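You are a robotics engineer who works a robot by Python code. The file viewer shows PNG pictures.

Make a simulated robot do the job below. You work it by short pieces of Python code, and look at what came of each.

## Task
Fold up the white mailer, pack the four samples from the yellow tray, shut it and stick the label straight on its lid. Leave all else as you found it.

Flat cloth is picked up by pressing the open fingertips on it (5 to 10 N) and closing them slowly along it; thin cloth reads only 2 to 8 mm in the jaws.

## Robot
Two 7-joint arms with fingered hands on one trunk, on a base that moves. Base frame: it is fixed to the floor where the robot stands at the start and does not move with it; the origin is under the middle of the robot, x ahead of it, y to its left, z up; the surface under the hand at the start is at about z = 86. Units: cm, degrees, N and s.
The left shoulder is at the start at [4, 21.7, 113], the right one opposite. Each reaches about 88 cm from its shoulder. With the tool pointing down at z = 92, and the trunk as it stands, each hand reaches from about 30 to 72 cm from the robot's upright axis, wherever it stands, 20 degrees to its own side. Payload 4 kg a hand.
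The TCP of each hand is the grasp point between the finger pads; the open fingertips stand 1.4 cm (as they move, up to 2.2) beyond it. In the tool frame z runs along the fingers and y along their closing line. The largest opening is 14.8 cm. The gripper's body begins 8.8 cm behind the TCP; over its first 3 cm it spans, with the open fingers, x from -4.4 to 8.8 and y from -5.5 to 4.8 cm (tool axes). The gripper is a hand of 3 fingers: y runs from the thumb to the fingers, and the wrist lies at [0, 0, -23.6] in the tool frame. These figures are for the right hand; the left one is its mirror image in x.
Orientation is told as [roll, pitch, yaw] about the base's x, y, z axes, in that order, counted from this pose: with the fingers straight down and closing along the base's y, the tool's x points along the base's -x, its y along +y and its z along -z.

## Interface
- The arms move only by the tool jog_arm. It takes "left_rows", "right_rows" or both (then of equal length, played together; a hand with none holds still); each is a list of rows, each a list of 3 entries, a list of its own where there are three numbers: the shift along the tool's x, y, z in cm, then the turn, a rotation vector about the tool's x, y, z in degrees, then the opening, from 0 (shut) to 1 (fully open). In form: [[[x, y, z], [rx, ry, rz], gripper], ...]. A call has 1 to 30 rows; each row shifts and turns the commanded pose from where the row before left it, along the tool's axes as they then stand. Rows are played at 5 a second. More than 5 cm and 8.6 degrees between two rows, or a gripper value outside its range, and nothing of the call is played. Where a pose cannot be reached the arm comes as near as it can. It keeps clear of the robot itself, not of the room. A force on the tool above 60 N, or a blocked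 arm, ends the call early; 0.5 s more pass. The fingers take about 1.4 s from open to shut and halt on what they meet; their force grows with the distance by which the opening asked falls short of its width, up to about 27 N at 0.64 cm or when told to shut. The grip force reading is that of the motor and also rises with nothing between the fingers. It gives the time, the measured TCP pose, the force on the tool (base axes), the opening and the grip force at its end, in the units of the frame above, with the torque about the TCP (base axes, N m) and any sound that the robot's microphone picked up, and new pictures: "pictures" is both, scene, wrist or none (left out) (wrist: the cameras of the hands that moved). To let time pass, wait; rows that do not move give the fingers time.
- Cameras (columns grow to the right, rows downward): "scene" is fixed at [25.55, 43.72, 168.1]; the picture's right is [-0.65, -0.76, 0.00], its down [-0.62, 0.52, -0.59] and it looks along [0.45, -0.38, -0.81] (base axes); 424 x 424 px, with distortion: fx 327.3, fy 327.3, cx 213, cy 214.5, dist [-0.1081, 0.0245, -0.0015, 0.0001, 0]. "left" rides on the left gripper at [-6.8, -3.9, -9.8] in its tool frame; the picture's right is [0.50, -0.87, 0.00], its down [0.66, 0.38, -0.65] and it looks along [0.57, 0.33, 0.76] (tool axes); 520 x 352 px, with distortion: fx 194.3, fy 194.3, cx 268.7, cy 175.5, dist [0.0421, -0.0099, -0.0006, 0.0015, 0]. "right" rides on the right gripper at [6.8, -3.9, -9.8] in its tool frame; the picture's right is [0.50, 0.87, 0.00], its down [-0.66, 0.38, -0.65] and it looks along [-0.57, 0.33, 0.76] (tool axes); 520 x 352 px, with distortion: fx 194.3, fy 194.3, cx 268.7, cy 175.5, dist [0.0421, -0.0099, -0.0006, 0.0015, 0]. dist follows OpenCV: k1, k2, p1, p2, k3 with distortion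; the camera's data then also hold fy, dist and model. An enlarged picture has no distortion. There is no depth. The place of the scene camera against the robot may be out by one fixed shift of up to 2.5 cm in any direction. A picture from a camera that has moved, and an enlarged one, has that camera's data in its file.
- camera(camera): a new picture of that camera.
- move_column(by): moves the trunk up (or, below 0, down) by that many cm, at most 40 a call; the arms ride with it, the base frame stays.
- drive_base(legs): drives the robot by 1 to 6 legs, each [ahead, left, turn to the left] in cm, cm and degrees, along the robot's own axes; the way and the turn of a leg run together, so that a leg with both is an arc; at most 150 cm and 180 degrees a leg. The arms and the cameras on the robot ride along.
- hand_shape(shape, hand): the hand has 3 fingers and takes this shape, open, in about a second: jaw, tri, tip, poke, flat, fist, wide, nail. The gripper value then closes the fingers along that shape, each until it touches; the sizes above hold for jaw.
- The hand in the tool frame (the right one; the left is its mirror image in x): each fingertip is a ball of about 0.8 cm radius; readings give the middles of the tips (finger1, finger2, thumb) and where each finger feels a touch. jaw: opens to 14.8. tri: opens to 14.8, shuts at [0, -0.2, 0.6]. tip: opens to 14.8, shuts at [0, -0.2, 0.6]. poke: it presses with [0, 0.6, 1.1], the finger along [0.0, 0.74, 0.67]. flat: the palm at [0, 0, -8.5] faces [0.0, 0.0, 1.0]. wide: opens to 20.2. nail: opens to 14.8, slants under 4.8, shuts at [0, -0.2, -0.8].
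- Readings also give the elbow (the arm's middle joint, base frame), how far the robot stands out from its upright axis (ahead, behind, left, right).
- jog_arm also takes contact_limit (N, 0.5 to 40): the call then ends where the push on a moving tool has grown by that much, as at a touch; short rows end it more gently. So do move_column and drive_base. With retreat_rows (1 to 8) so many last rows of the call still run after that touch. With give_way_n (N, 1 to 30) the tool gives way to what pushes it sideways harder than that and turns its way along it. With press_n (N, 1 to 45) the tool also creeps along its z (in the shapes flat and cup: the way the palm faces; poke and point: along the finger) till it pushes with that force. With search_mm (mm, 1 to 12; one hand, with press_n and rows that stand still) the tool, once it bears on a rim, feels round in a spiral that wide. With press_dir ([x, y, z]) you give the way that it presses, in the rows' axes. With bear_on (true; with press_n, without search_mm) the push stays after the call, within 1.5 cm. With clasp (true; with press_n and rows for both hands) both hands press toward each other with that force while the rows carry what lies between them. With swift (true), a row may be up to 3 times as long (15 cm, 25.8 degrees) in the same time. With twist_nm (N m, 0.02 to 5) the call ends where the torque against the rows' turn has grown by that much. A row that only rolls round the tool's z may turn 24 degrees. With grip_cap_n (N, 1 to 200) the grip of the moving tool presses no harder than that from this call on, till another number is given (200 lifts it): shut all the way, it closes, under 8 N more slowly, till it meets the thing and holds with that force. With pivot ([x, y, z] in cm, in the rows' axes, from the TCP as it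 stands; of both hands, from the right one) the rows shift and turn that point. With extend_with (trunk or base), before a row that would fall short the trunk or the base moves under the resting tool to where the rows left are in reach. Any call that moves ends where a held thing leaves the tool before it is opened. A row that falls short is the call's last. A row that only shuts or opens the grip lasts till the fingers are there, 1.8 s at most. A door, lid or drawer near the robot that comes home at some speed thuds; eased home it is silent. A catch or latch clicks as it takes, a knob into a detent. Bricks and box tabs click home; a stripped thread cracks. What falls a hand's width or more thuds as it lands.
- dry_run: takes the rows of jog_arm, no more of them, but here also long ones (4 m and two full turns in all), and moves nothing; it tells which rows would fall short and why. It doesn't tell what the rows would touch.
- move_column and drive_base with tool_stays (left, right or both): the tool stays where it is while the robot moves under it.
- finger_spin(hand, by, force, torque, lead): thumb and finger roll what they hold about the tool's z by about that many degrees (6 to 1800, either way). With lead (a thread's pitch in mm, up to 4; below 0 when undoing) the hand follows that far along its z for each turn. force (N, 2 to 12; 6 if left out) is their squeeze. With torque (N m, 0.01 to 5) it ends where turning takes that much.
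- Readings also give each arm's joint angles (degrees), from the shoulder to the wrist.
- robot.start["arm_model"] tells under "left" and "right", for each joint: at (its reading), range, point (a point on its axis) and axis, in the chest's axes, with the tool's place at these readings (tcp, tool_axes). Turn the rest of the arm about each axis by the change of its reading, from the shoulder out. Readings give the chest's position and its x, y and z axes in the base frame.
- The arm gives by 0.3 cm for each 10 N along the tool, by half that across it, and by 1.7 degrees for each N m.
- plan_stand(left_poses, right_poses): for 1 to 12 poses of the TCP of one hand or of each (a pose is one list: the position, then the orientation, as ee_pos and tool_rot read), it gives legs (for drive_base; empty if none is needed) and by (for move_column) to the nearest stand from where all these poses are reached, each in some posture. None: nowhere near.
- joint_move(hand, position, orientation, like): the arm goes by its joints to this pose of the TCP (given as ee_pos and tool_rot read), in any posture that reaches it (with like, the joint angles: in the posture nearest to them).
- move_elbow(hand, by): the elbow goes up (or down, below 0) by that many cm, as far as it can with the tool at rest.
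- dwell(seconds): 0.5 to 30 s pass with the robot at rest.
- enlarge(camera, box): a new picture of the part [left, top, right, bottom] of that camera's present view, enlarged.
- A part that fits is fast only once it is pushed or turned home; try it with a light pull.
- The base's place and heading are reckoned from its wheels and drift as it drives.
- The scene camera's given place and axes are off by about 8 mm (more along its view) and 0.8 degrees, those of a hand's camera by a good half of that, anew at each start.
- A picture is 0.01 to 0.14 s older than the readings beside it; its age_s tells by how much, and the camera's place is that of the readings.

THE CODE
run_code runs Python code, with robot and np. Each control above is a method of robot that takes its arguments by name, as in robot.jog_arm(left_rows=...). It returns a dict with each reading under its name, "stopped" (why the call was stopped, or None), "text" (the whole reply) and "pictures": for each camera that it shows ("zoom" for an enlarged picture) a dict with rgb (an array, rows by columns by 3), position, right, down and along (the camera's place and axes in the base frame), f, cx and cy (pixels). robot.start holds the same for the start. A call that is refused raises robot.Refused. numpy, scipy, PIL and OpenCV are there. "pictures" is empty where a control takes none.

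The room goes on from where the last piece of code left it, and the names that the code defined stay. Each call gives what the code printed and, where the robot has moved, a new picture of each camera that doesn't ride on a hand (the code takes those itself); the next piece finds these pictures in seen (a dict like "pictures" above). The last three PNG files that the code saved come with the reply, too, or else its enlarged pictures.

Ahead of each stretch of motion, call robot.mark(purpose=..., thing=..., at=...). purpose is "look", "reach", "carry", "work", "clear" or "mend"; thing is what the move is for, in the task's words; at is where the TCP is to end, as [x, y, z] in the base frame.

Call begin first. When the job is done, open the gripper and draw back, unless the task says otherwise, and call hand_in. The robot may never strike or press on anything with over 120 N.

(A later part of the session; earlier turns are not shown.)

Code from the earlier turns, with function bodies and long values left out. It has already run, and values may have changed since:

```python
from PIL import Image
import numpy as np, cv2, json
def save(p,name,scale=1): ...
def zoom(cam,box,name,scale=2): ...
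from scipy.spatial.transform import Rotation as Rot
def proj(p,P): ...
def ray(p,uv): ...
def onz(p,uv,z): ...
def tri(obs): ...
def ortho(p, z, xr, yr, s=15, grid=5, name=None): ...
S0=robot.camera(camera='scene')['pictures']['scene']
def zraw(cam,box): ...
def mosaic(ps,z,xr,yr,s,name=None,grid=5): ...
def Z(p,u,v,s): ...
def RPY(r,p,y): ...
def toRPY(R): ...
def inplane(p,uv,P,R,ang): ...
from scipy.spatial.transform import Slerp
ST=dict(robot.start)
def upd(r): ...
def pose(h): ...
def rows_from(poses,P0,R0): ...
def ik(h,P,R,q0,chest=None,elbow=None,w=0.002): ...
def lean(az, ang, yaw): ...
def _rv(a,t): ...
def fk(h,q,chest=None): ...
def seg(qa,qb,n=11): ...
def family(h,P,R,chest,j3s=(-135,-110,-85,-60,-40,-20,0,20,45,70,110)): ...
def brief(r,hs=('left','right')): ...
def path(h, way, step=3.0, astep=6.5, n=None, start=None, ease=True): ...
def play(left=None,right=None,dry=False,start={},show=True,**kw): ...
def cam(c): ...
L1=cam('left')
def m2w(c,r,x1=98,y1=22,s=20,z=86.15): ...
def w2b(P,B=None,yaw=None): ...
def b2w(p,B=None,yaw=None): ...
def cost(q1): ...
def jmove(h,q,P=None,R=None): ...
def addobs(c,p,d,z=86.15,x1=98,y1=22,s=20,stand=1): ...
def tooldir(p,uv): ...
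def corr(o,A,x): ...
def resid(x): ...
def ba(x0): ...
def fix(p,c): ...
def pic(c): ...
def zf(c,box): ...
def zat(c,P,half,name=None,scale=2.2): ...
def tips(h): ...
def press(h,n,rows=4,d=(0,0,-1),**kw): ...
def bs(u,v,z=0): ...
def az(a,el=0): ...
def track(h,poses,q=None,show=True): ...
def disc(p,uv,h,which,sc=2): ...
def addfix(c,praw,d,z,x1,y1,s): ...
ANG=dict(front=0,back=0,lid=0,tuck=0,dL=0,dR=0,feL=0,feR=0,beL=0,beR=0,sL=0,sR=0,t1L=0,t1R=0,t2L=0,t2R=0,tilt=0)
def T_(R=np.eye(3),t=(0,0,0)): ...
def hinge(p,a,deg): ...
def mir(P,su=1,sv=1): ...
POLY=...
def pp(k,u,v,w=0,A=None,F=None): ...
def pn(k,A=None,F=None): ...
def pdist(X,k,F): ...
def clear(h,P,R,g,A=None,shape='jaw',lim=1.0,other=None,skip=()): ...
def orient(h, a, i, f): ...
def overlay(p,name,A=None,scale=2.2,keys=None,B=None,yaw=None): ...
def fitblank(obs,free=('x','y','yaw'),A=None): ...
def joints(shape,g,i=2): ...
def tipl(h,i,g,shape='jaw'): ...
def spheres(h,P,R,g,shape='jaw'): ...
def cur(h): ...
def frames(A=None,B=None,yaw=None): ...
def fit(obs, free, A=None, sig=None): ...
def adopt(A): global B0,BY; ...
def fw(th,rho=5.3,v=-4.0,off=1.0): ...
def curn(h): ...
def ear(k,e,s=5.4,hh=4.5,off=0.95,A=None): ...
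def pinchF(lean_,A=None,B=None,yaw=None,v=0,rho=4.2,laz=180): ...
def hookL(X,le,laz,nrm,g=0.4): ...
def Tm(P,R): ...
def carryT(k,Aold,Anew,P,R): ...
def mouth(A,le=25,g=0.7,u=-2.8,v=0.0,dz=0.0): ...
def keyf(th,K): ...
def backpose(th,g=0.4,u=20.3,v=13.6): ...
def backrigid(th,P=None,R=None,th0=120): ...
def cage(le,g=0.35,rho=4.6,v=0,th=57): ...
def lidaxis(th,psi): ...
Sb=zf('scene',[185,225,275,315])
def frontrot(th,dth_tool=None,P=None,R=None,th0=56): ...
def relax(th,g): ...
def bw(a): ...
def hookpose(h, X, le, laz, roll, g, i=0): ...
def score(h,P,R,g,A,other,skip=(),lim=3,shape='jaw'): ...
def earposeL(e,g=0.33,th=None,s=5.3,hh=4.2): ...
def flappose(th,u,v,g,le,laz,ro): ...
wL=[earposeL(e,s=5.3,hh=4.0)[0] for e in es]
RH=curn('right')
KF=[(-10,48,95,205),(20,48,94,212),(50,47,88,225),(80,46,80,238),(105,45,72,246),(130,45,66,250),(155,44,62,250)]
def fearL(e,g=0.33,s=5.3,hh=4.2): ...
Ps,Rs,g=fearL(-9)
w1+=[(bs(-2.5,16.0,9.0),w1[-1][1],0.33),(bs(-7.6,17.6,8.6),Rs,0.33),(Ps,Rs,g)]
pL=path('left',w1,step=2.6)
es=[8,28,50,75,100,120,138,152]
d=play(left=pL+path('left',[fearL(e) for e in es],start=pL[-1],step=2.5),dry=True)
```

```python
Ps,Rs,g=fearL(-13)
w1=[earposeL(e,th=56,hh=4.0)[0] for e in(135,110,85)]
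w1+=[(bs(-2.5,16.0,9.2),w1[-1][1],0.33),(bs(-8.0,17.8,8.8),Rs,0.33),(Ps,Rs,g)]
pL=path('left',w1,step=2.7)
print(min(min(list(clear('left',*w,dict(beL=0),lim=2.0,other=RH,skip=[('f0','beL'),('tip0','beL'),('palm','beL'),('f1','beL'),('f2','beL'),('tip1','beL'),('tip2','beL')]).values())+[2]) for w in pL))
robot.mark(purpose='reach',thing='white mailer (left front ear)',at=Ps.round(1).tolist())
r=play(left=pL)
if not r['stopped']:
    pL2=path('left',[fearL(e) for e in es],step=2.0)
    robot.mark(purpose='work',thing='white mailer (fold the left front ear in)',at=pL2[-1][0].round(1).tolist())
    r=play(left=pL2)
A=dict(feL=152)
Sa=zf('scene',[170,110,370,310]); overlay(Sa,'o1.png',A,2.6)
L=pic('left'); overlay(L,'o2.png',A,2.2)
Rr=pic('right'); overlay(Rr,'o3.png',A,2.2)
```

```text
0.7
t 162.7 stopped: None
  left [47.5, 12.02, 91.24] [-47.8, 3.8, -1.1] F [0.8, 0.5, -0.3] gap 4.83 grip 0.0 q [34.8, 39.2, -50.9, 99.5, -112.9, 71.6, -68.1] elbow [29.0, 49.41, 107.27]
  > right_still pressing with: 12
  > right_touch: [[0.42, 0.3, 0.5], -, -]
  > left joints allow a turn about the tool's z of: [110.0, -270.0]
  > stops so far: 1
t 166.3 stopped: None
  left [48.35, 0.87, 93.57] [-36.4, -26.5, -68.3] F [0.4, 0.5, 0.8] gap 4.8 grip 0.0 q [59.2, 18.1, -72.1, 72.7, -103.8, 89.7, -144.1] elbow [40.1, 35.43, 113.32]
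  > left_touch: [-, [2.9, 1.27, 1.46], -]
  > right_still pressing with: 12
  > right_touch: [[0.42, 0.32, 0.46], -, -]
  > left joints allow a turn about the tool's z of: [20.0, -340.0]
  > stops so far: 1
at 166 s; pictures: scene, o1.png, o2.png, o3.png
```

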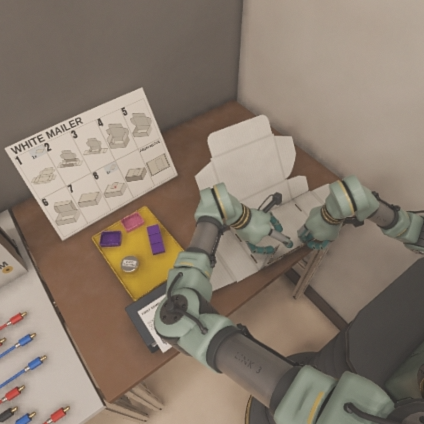

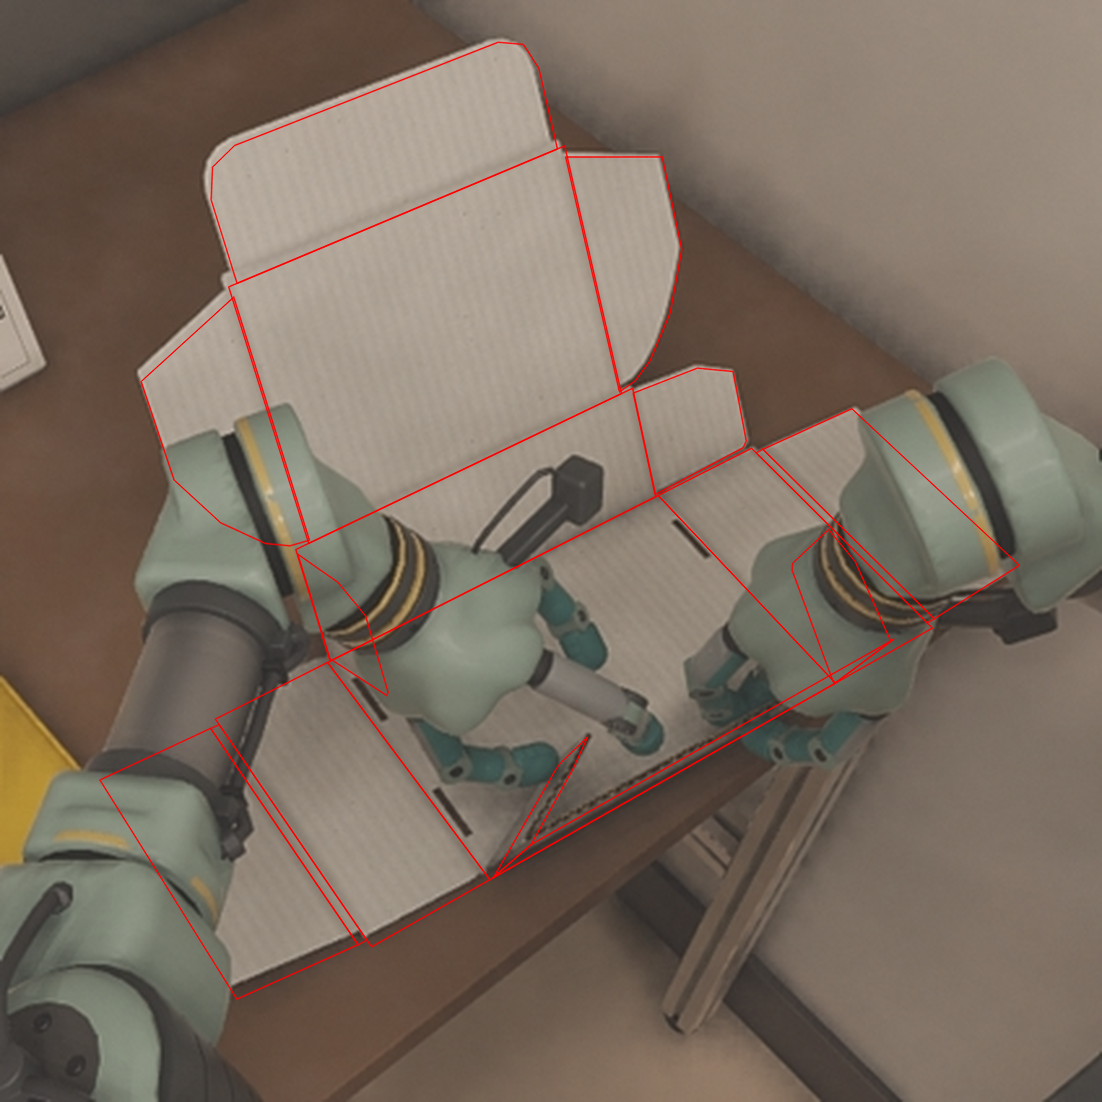

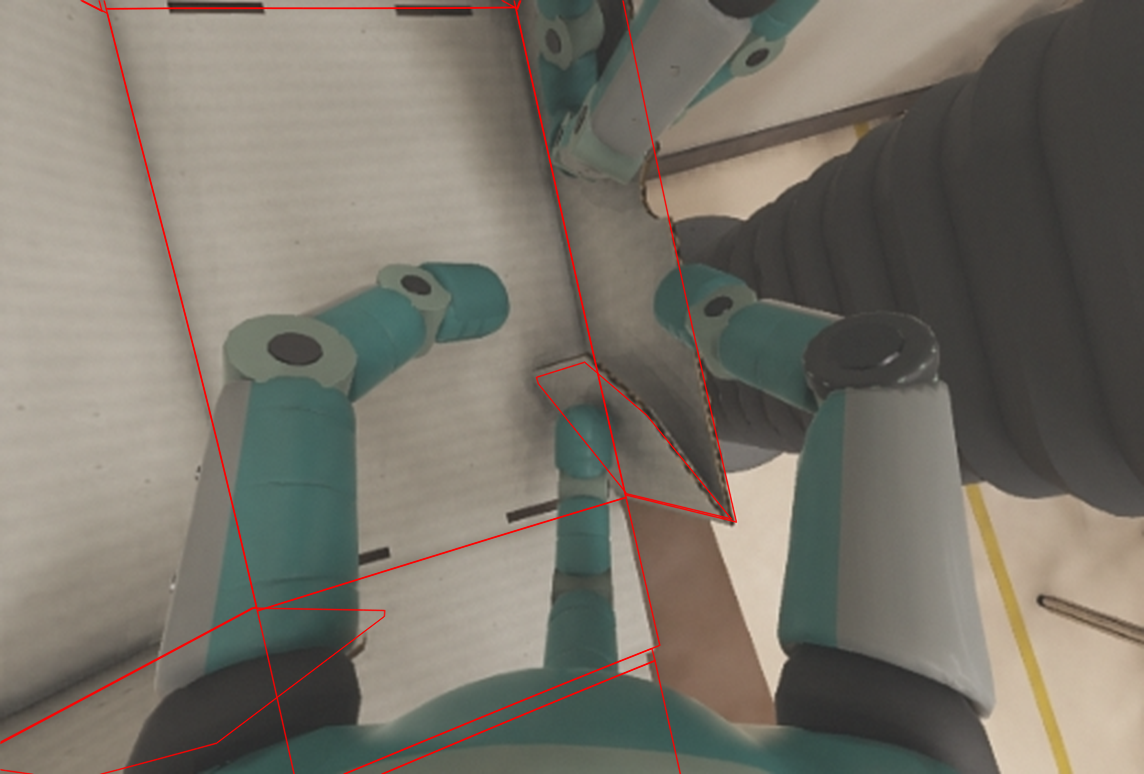

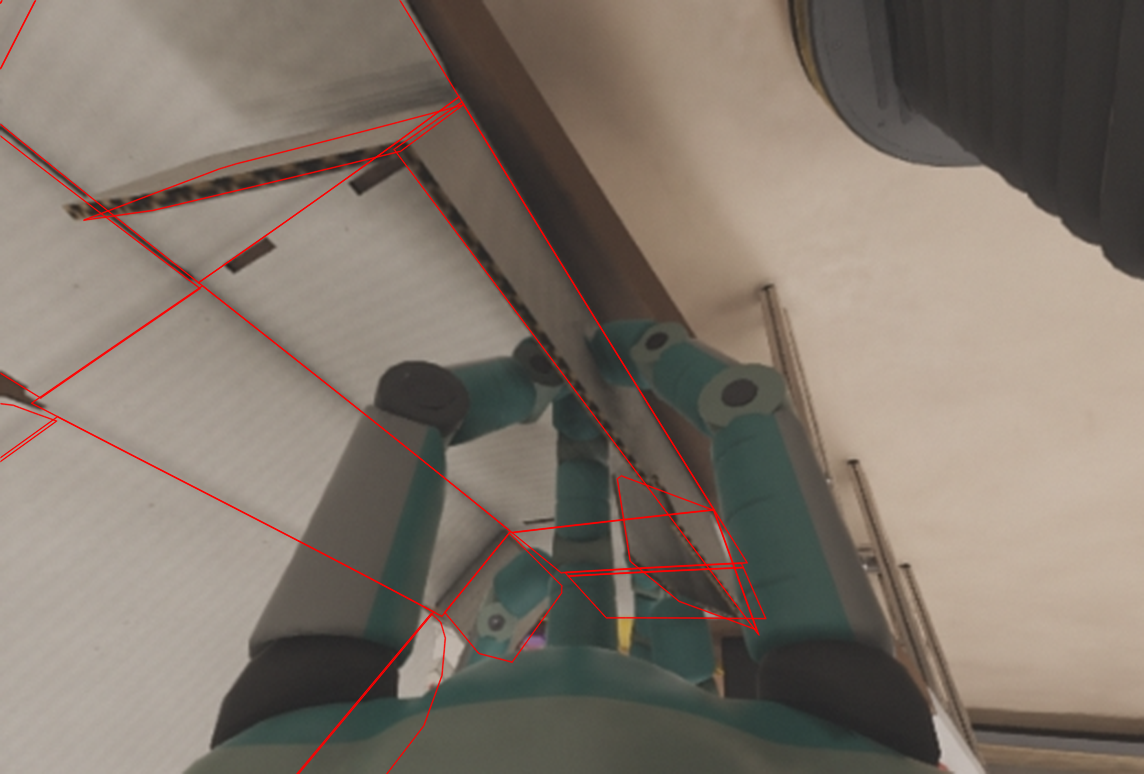

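```python
s=2.6; e=((-14.8,-11.67),(-14.8,11.67))
obs=[(Sa,s,'base',(4.06,11.25),(369,699)),(Sa,s,'base',(-4.06,11.25),(451,811)),(Sa,s,'base',(4.06,-11.25),(691,539)),(Sa,s,'iR',(7.1,-26.65),(854,407)),
(Sa,s,'beR',(13.03,-18.82),(734,371)),(Sa,s,'dR',(27.02,-16.95),(661,154)),(Sa,s,'dL',(27.02,16.95),(137,372)),(Sa,s,'sL',(-7.8,19.1),(360,937)),
(L,2.2,'base',(4.06,-11.25),(216,8)),(L,2.2,'base',(-4.06,-11.25),(434,10)),(Rr,2.2,'base',(4.06,-11.25),(250,255)),
(Rr,2.2,'front',e,(408,168)),(Rr,2.2,'front',e,(570,385))]
A9=fit(obs,['dx','dy','dyaw','back','front'],dict())
adopt(A9); ANG.update(feL=84)
RH=curn('right')
for le in(25,32,40,48):
  for laz in(70,80,90,105):
    row=[]
    for u0 in(0,2.5):
      X=pp('iL',u0+2.8,28.2,0); X[2]=86.85
      P,R,g=hookpose('left',X,le,laz,330,0.33,0); c=clear('left',P,R,g,None,lim=3,other=RH)
      q,er=ik('left',P,R,np.array(ST['left_joint angles'],float),w=0.004)
      row.append((u0,min([v for k,v in c.items() if k.endswith('block')]+[3]),round(er,1),int(q[3]),int(q[5]),int(q[6])))
    print(le,laz,row)
print(pp('iL',7.1,26.65),pp('iL',-7.1,26.65))
```

```text
{'dx': (0.26, 0.0), 'dy': (-0.16, 0.0), 'dyaw': (-0.97, 0.1), 'back': (54.05, 0.5), 'front': (74.0, 0.7)} max err 0.27
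B0 [52.87 -5.33 86.18] yaw -10.5
25 70 [(0, 0.1, 0.0, 61, 92, -118), (2.5, 0.8, 0.0, 50, 93, -125)]
25 80 [(0, 0.3, 0.0, 67, 89, -105), (2.5, 0.7, 0.0, 58, 89, -110)]
25 90 [(0, 0.5, 0.0, 72, 86, -91), (2.5, 1.0, 0.0, 64, 86, -95)]
25 105 [(0, 1.1, 0.0, 80, 84, -72), (2.5, 1.5, 0.0, 72, 83, -75)]
32 70 [(0, -1.1, 0.0, 53, 95, -128), (2.5, -0.1, 0.0, 40, 98, -136)]
32 80 [(0, -0.9, 0.0, 61, 89, -113), (2.5, -0.5, 0.0, 51, 91, -119)]
32 90 [(0, -0.8, 0.0, 69, 84, -98), (2.5, -0.2, 0.0, 60, 85, -102)]
32 105 [(0, -0.2, 0.0, 78, 79, -76), (2.5, 0.2, 0.0, 71, 79, -80)]
40 70 [(0, -2.0, 0.0, 40, 101, -141), (2.5, -1.0, 0.1, 15, 108, -157)]
40 80 [(0, -2.2, 0.0, 53, 92, -123), (2.5, -1.1, 0.0, 40, 95, -131)]
40 90 [(0, -1.9, 0.0, 63, 83, -107), (2.5, -1.4, 0.0, 53, 85, -112)]
40 105 [(0, -1.3, 0.0, 76, 74, -83), (2.5, -1.0, 0.0, 68, 74, -87)]
48 70 [(0, -2.2, 0.1, 14, 115, -164), (2.5, -1.3, 1.4, 11, 112, -163)]
48 80 [(0, -2.2, 0.0, 41, 98, -136), (2.5, -2.2, 0.0, 20, 105, -149)]
48 90 [(0, -2.2, 0.0, 56, 86, -117), (2.5, -2.2, 0.0, 44, 89, -124)]
48 105 [(0, -2.2, 0.0, 72, 71, -92), (2.5, -2.2, 0.0, 64, 73, -96)]
[64.56 19.25 87.23] [50.74 21.81 87.23]
at 166 s; pictures: none, as the robot has not moved
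```

```python
pics={k:v for k,v in globals().items() if isinstance(v,dict) and 'rgb' in v}
C=np.array([52,36,93.5])
for k,p in pics.items():
    uv=proj(p,C); H,W=p['rgb'].shape[:2]
    print(k,np.round(p['position'],0),round(float(p['f'])),np.round(uv),'in' if np.isfinite(uv).all() and 0<uv[0]<W and 0<uv[1]<H else '')
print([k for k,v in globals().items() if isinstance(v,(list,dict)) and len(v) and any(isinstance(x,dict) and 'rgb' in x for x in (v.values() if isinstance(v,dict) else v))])
```

```text
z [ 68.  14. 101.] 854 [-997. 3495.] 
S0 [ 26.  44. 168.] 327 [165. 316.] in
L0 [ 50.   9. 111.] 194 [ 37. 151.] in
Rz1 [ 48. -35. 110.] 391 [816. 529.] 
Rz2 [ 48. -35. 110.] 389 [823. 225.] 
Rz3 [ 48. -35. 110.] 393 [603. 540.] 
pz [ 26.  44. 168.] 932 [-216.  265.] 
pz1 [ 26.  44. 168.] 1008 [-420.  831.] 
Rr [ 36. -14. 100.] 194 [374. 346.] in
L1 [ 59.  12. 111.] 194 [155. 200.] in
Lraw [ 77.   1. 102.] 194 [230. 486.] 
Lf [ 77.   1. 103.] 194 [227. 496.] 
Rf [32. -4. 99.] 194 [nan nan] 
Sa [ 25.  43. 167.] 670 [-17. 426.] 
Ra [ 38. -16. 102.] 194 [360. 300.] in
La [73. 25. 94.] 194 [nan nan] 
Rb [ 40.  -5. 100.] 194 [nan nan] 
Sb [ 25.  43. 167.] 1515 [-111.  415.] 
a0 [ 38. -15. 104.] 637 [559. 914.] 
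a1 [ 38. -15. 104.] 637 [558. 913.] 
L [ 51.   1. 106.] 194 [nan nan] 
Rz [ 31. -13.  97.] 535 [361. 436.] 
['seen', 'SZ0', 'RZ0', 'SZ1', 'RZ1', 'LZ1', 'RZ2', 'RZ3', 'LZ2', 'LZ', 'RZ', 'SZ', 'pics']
at 166 s; pictures: none, as the robot has not moved
```

```python
def crop(p,box,sc,name):
    im=Image.fromarray(p['rgb']).crop(box); im=im.resize((int(im.width*sc),int(im.height*sc)),Image.LANCZOS); im.save(name)
crop(S0,(110,265,210,365),10,'o1.png')
crop(L1,(60,110,260,290),5,'o2.png')
for nm in('SZ0','SZ1','LZ1','LZ2','LZ','SZ'):
    v=globals()[nm]; v=list(v.values()) if isinstance(v,dict) else v
    for i,p in enumerate(v):
        uv=proj(p,C); H,W=p['rgb'].shape[:2]
        if np.isfinite(uv).all() and -50<uv[0]<W+50 and -50<uv[1]<H+50: print(nm,i,np.round(p['position']),round(float(p['f'])),uv.round())
```

```text
SZ0 2 [ 26.  44. 168.] 1702 [-25. 404.]
SZ1 2 [ 26.  44. 168.] 1702 [-26. 404.]
LZ1 1 [ 59.  12. 111.] 568 [434. 259.]
LZ1 3 [ 59.  12. 111.] 564 [-40. 259.]
SZ 2 [ 25.  43. 167.] 1702 [-45. 388.]
at 166 s; pictures: o1.png, o2.png
```

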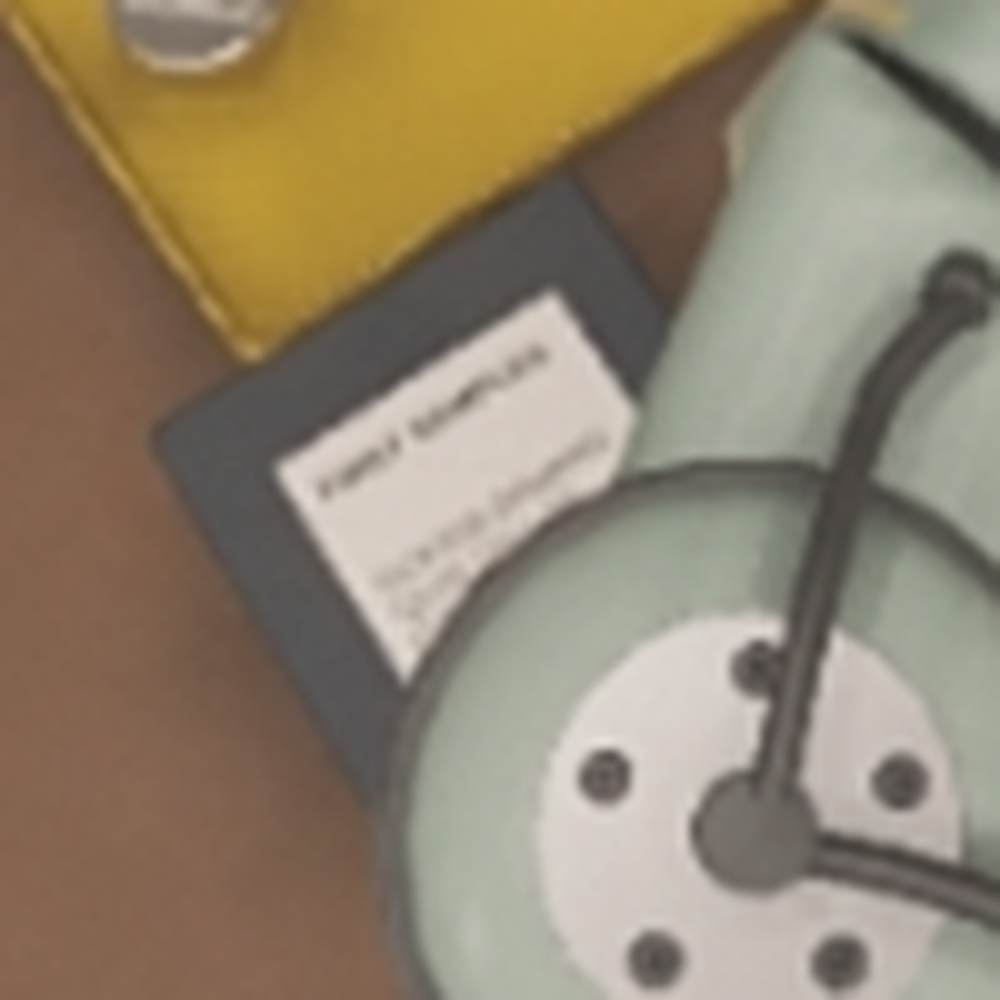

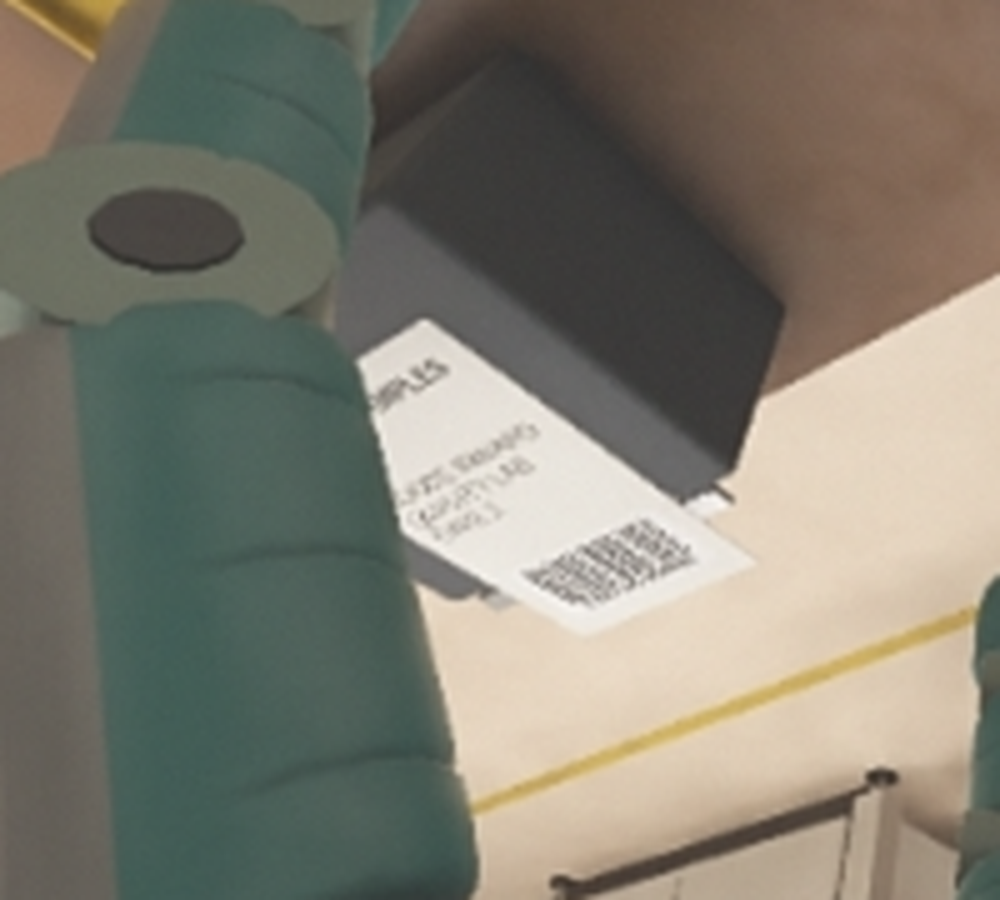

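```python
S0f=fix(S0,'scene'); L1f=fix(L1,'left')
sp=lambda x,y:(110+x/10-.5,265+y/10-.5); lp=lambda x,y:(60+x/5-.5,110+y/5-.5)
print('block top far right',tri([(S0f,sp(568,172)),(L1f,lp(380,198))]))
X,e=tri([(S0f,sp(555,288)),(L1f,lp(425,318))]); print('label far right',X,e); zt=X[2]
print('bottom',onz(L1f,lp(520,55),86),onz(L1f,lp(783,303),86))
print('top near right',onz(L1f,lp(735,470),zt),'far left',onz(S0f,sp(150,432),zt),'label far left',onz(S0f,sp(274,466),zt))
print('label near',onz(L1f,lp(756,563),zt),onz(L1f,lp(587,637),zt),'bar',onz(L1f,lp(733,503),zt))
```

```text
block top far right (array([57.82, 30.45, 93.39]), [0.04738527608222543, 0.047385276082239115])
label far right [55.43 32.49 93.62] [0.02074841763250165, 0.020748417632496168]
bottom [57.84 30.62 86.  ] [47.55 31.1  86.  ]
top near right [47.58 30.66 93.62] far left [58.54 41.94 93.62] label far left [55.99 40.12 93.62]
label near [44.36 33.24 93.62] [44.83 40.44 93.62] bar [46.66 31.73 93.62]
at 166 s; pictures: none, as the robot has not moved
```

```python
print('tray corner',onz(Sb,(92/2.6,455/2.6),87.2),onz(Sb,(20/2.6,345/2.6),87.2),onz(Sb,(2/2.6,520/2.6),87.0),onz(S0f,sp(248,362),87.2),onz(S0f,sp(5,15),87.2))
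OBS={'block':([53.0,36.4,89.8],[5.3,5.85,3.85],-3.5),'label':([46.2,36.9,93.6],[2.1,3.9,0.1],-3.5),'tray':([74.3,29.0,86.6],[12.8,10.2,0.75],-3.5)}
def clear(h,P,R,g,A=None,shape='jaw',lim=1.0,other=None,skip=()):
    F=frames(A);X,rad,nm=spheres(h,P,R,g,shape);out={}
    def add(k,d):
        for n,v in zip(nm,d):
            if v<lim and (n,k) not in skip and v<out.get(n+'-'+k,9): out[n+'-'+k]=round(float(v),1)
    for k in POLY: add(k,pdist(X,k,F)-rad)
    ex=np.maximum(42.2+0.046*(X[:,1]+8.8)-X[:,0],0); add('table',np.hypot(ex,np.maximum(X[:,2]-85.95,0))-rad)
    add('wall',X[:,1]+40.3+0.05*(X[:,0]-55)-rad-1)
    for k,(c,hf,yw) in OBS.items():
        Lc=(X-c)@_rv([0,0,1],np.radians(yw)); add(k,np.linalg.norm(np.maximum(np.abs(Lc)-hf,0),axis=1)-rad-0.3)
    if other is not None:
        Y,r2,_=other; add('hand',(np.linalg.norm(X[:,None]-Y[None],axis=-1)-r2[None]).min(1)-rad-1)
    return out
for le in(25,32,40):
  for laz in(80,90,105):
    row=[]
    for u0 in(-1,1.5):
      X=pp('iL',u0+2.8,28.2,0); X[2]=86.85
      P,R,g=hookpose('left',X,le,laz,330,0.33,0); c=clear('left',P,R,g,None,lim=3,other=RH)
      row.append((u0,[min([v for k,v in c.items() if k.endswith(o)]+[3]) for o in OBS]))
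    print(le,laz,row)
```

```text
tray corner [60.6  20.55 87.2 ] [63.92 20.07 87.2 ] [60.71 23.05 87.  ] [61.49 38.83 87.2 ] [74.28 38.63 87.2 ]
25 80 [(-1, [1.0, 3, -0.5]), (1.5, [1.8, 3, -1.1])]
25 90 [(-1, [1.1, 3, -0.4]), (1.5, [1.7, 3, -1.1])]
25 105 [(-1, [1.6, 3, -0.3]), (1.5, [2.0, 3, -1.1])]
32 80 [(-1, [-0.2, 3, -0.6]), (1.5, [0.9, 3, -1.1])]
32 90 [(-1, [-0.2, 3, -0.6]), (1.5, [0.5, 3, -1.1])]
32 105 [(-1, [0.3, 3, -0.4]), (1.5, [0.8, 3, -1.1])]
40 80 [(-1, [-1.2, 3, -0.8]), (1.5, [-0.1, 3, -1.1])]
40 90 [(-1, [-1.3, 3, -0.8]), (1.5, [-0.4, 3, -1.1])]
40 105 [(-1, [-1.0, 3, -0.6]), (1.5, [-0.4, 3, -1.1])]
at 166 s; pictures: none, as the robot has not moved
```

```python
U0=-2.0
def entry(v,z,le=25,laz=97,g=0.33,u=None):
    X=bs(U0 if u is None else u,v); X[2]=z; return hookpose('left',X,le,laz,270,g,1)
w1=[fearL(e) for e in(128,104,80)]
Pe,Re,_=entry(28.4,87.6)
w1+=[(bs(-2.2,18,7.6),Slerp([0,1],Rot.from_matrix([w1[-1][1],Re]))(0.6).as_matrix(),0.33),entry(27.8,90.2),(Pe,Re,0.33)]
pL=path('left',w1,step=2.6)
for w in pL: print(w2b(w[0]).round(1),clear('left',*w,dict(feL=84),lim=1.0,other=RH))
P0,R0=pose('right')
Pn,Rn,_=frontrot(88,3,P0,R0,74)
print(P0,Pn)
k=7; pR=[(P0,R0,0)]*k+path('right',[(Pn,Rn,0)],n=len(pL)-k-1)
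track('left',pL); track('right',pR)
d=play(left=pL,right=pR,dry=True)
```

```text
[-4.6  6.2  7.7] {'f1-feL': -0.8}
[-3.9  7.1  7.9] {'f1-feL': -0.8}
[-3.3  8.1  8. ] {'f1-feL': -0.8, 'tip1-feL': 1.0}
[-3.   9.2  8. ] {'f1-feL': -0.8, 'tip1-feL': 0.0}
[-2.8 10.1  7.9] {'f1-feL': -0.1, 'tip1-feL': -0.8}
[-2.7 11.   7.8] {'f1-feL': 0.8, 'tip1-feL': -0.3}
[-2.5 12.5  7.7] {}
[-2.4 14.8  7.7] {'tip2-feL': 0.7}
[-2.2 17.2  7.6] {}
[-2.  19.7  7.4] {}
[-1.8 22.1  7. ] {}
[-1.7 23.9  6.5] {}
[-1.7 24.9  5.9] {}
[-1.6 25.3  4.8] {}
[-1.7 25.4  3.3] {'tip1-iL': 1.0, 'tip1-table': 0.8}
[43.62 -7.81 90.64] [44.71 -8.01 90.73]
    [  60.   18.  -72.   69. -103.   90. -147.] 0.0 [ 40.  35. 114.]
    [  58.   22.  -68.   71. -103.   88. -138.] 0.0 [ 39.  38. 113.]
    [  57.   31.  -67.   81. -108.   83. -124.] 0.0 [ 38.  43. 114.]
    [  59.   38.  -71.   86. -115.   83. -129.] 0.0 [ 37.  47. 116.]
    [  57.   40.  -72.   84. -117.   79. -134.] 0.0 [ 36.  48. 115.]
    [ 28.  18. -39. 116. 140. 158.  43.] 0.0 [ 22. -25. 101.]
    [ 28.  18. -39. 116. 140. 158.  43.] 0.0 [ 22. -25. 101.]
    [ 28.  18. -39. 116. 140. 158.  43.] 0.0 [ 22. -25. 101.]
    [ 29.  18. -39. 115. 141. 158.  42.] 0.0 [ 22. -25. 101.]
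    [ 30.  18. -39. 112. 142. 159.  41.] 0.0 [ 23. -24. 102.]
every row is in reach
left fingertips at the last pose, as now bent (base frame): [[58.4, 18.2, 89.7], [55.9, 22.6, 87.7], [52.8, 18.5, 89.7]]
right fingertips at the last pose, as now bent (base frame): [[43.8, -7.8, 89.6], [45.2, -7.6, 89.8], [44.9, -8.5, 89.8]]
at 166 s; pictures: scene
```

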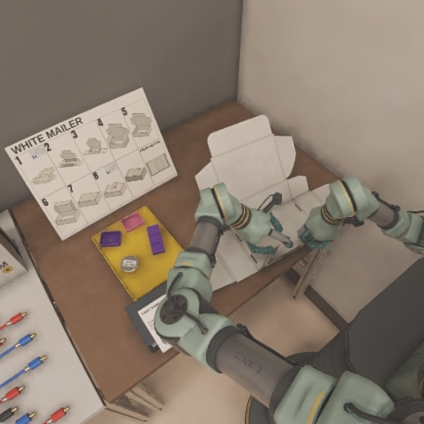

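```python
w1[3]=(bs(-2.2,18,8.2),w1[3][1],0.33)
pL=path('left',w1,step=2.6); pR=[(P0,R0,0)]*k+path('right',[(Pn,Rn,0)],n=len(pL)-k-1)
robot.mark(purpose='reach',thing='white mailer (left side wall)',at=Pe.round(1).tolist())
r=play(left=pL,right=pR)
A=dict(front=88)
Sa=zf('scene',[170,110,370,310]); overlay(Sa,'o1.png',A,2.6)
L=pic('left'); overlay(L,'o2.png',A,2.2)
Rr=pic('right'); overlay(Rr,'o3.png',A,2.2); print(tips('left'))
```

```text
t 169.7 stopped: None
  left [55.69, 20.18, 89.62] [-13.6, -21.5, -60.6] F [-0.5, -0.6, 0.5] gap 4.88 grip 0.1 q [56.7, 40.3, -71.9, 85.5, -117.6, 78.9, -132.4] elbow [35.71, 48.74, 115.42]
  right [44.55, -8.01, 90.68] [-2.9, -6.4, 22.5] F [-4.5, -0.4, 13.6] gap 0.28 grip 27.0 q [30.4, 18.2, -39.2, 113.1, 142.1, 159.7, 41.5] elbow [23.18, -24.74, 101.67]
  > right_touch: [[0.37, 0.25, 0.51], -, -]
  > left joints allow a turn about the tool's z of: [40.0, -330.0]
  > right joints allow a turn about the tool's z of: [140.0, -230.0]
  > stops so far: 1
[[58.44 18.34 89.77]
 [55.8  22.93 87.7 ]
 [52.85 18.67 89.75]]
at 170 s; pictures: scene, o1.png, o2.png, o3.png
```

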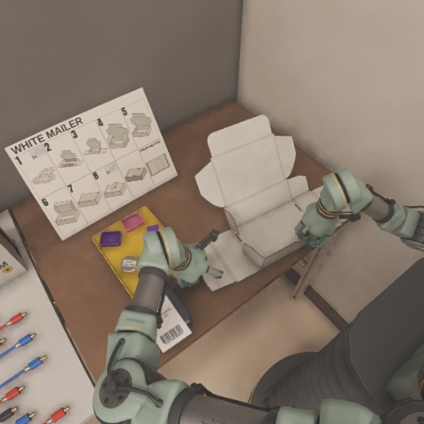

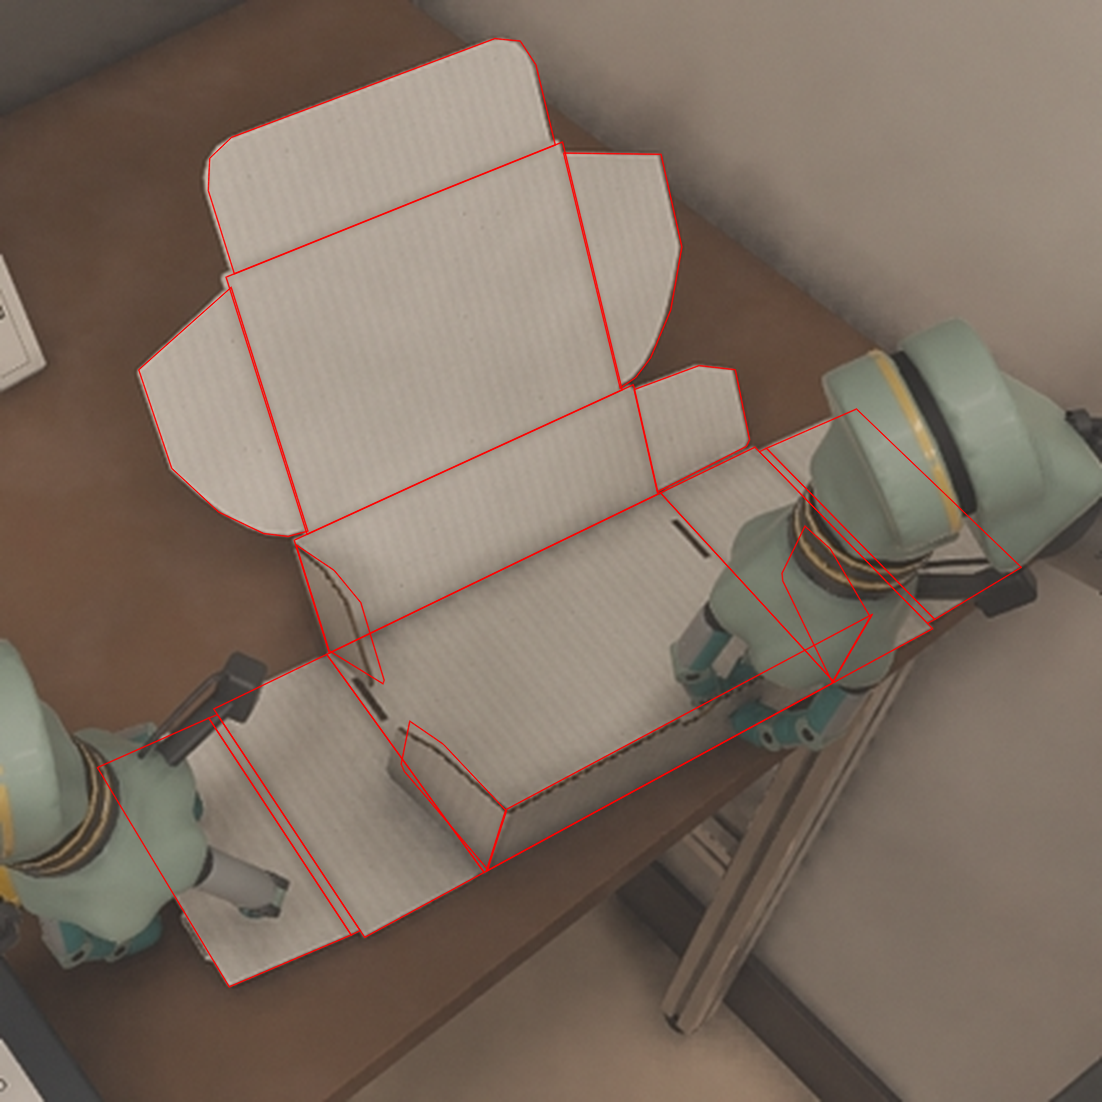

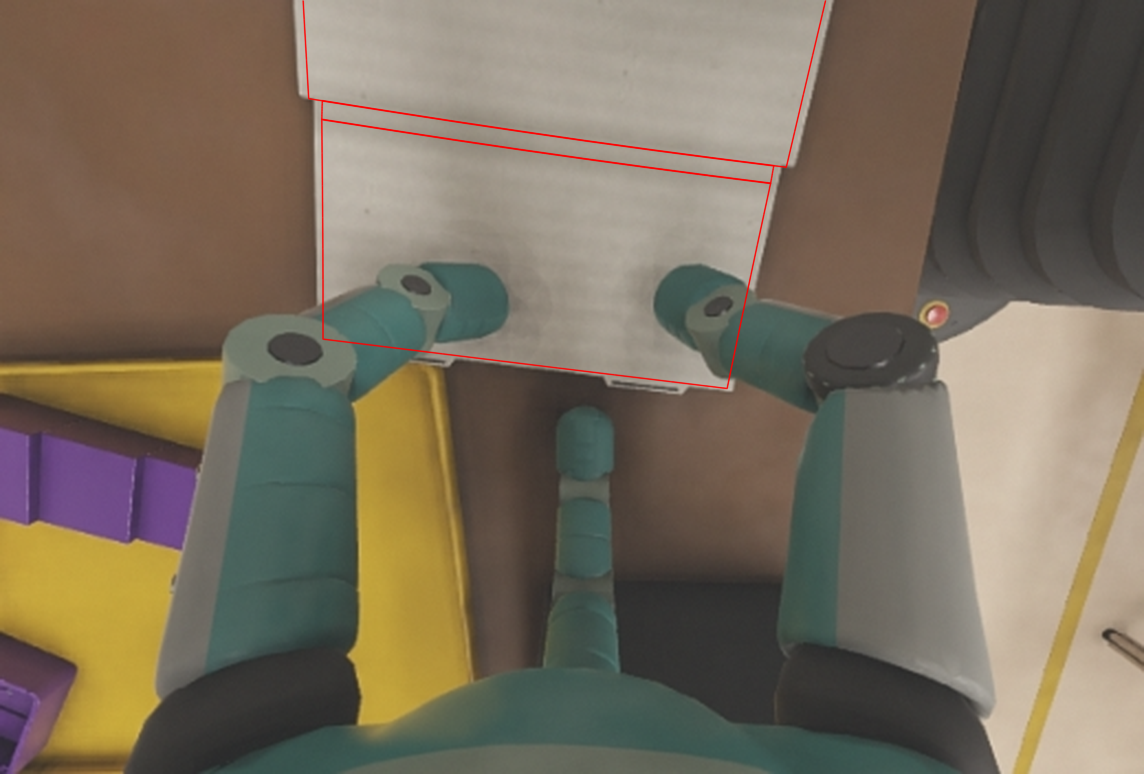

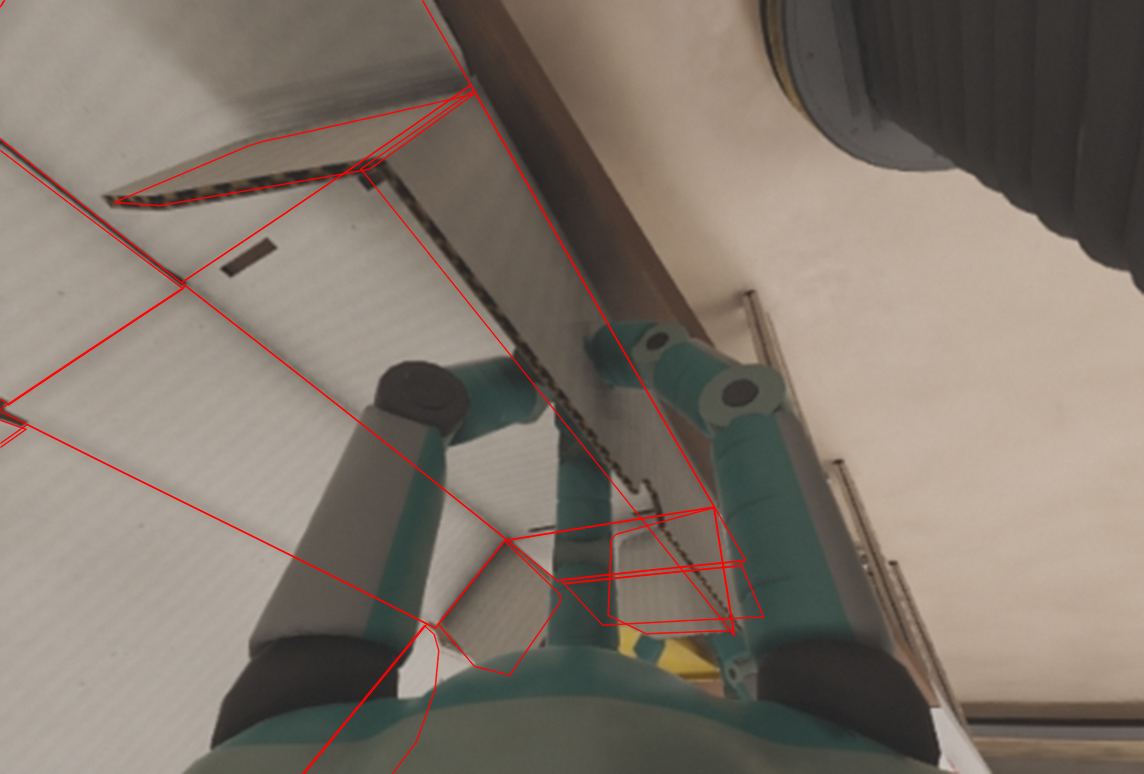

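```python
s=2.6; e=((-14.8,-11.67),(-14.8,11.67)); et=((7.1,26.65),(-7.1,26.65))
Sb=zf('scene',[205,215,275,285]); save(Sb,'o1.png',2.6)
obs=[(Sa,s,'base',(4.06,-11.25),(691,539)),(Sa,s,'beR',(13.03,-18.82),(734,370)),(Sa,s,'dL',(27.02,16.95),(137,371)),(Sa,s,'sL',(-7.8,19.1),(361,936)),(Sa,s,'iL',(-7.1,26.65),(229,986)),
(Rr,2.2,'base',(4.06,-11.25),(248,257)),(Rr,2.2,'front',e,(388,178)),(Rr,2.2,'front',e,(560,400)),(Sa,s,'feL',(-13.03,18.82),(402,728)),(Sa,s,'beL',(13.03,18.82),(362,632)),
(Rr,2.2,'feR',(-13.03,-18.82),(110,202)),(L,2.2,'sL',(7.8,19.1),(299,97)),(L,2.2,'sL',(-7.8,19.1),(795,166)),(L,2.2,'iL',(-7.1,26.65),(734,391)),(L,2.2,'iL',et,(520,366))]
A10=fit(obs,['dx','dy','dyaw','back','front','feL','beL','feR','sL','t1L'],dict(front=86))
print(pp('iL',-2,26.65,0,A10))
```

```text
{'dx': (0.02, 0.0), 'dy': (0.14, 0.0), 'dyaw': (0.31, 0.1), 'back': (59.12, 0.5), 'front': (85.4, 0.7), 'feL': (79.65, 1.0), 'beL': (84.19, 0.9), 'feR': (72.67, 0.9), 'sL': (3.76, 0.9), 't1L': (3.38, 2.2)} max err 0.52
[55.58 21.05 87.58]
at 170 s; pictures: o1.png
```

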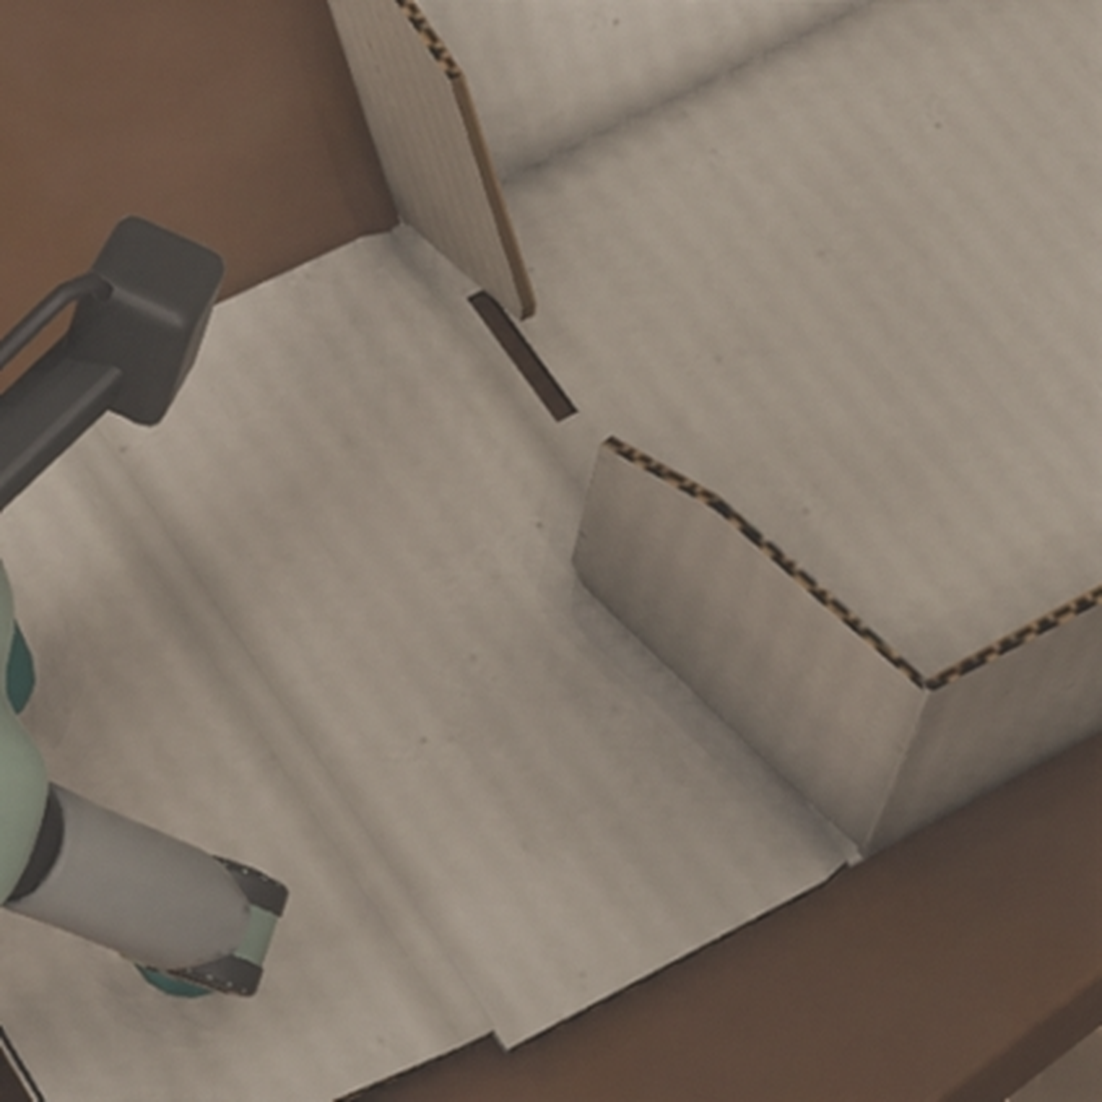

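```python
adopt(dict(A10,back=55,sL=1,t1L=8))
RH=curn('right')
def sideA(S,al,side='L'): return {'s'+side:S,'t1'+side:al/2,'t2'+side:al/2}
def hookS(S,al,rho,le,g=0.33,u=None,laz=95):
    A=sideA(S,al); return hookpose('left',pp('iL',U0+0.3 if u is None else u,19.65+rho,-1.0,A),le,laz,270,g,1),A
K1=[(14,6,5.6,28),(22,8,5.5,32),(32,9,5.4,37)]
wL=[entry(27.9,86.92,u=-1.7),entry(26.6,86.9,u=-1.7),entry(25.6,87.1,26,u=-1.7)]+[hookS(*k)[0] for k in K1]
for w,A in zip(wL,[{},{},sideA(2,10)]+[sideA(*k[:2]) for k in K1]): print((w2b(w[0]+w[1]@tipl('left',1,0.33))).round(1),clear('left',*w,A,lim=1.0,other=RH))
pL=path('left',wL,step=1.0)
print(len(pL)); d=play(left=pL,dry=True)
if 'every row' in d['text']:
    robot.mark(purpose='work',thing='white mailer (raise the left side wall)',at=pL[-1][0].round(1).tolist())
    r=play(left=pL,contact_limit=8); print(ST['right_ft_force'])
    A=sideA(32,9)
    Sa=zf('scene',[170,110,370,310]); overlay(Sa,'o1.png',A,2.6)
    L=pic('left'); overlay(L,'o2.png',A,2.2)
```

```text
B0 [52.89 -5.19 86.18] yaw -10.2
[-1.7 27.6  0.7] {'tip1-iL': 0.5, 'f1-table': 0.6, 'tip1-table': 0.1}
[-1.7 26.3  0.7] {'f1-iL': 0.1, 'tip1-iL': -0.5, 'f1-table': 0.6, 'tip1-table': 0.1}
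[-1.7 25.3  0.9] {'f1-iL': -0.7, 'tip1-iL': -0.4, 'f1-table': 0.8, 'tip1-table': 0.3}
[-1.7 24.8  2.9] {'f1-iL': -0.2, 'tip1-iL': -0.1}
[-1.7 24.1  4.8] {'f1-iL': 0.1, 'tip1-iL': -0.1}
[-1.7 22.9  6.9] {'f1-iL': 0.4, 'tip1-iL': -0.1}
14
every row is in reach
left fingertips at the last pose, as now bent (base frame): [[57.7, 13.4, 95.9], [55.1, 17.6, 92.9], [52.1, 13.9, 95.8]]
t 174.2 stopped: None
  left [55.07, 15.34, 95.4] [-20.2, -31.4, -59.8] F [1.2, 0.4, -0.9] gap 4.88 grip 0.0 q [55.5, 39.8, -64.5, 89.4, -110.1, 78.5, -134.5] elbow [35.5, 48.73, 115.19]
  > left_touch: [-, [2.27, 1.19, 0.38], -]
  > right_touch: [[0.45, 0.34, 0.54], -, -]
  > left joints allow a turn about the tool's z of: [40.0, -340.0]
  > stops so far: 1
[-4.2, -1.1, 13.2]
at 174 s; pictures: scene, o1.png, o2.png
```

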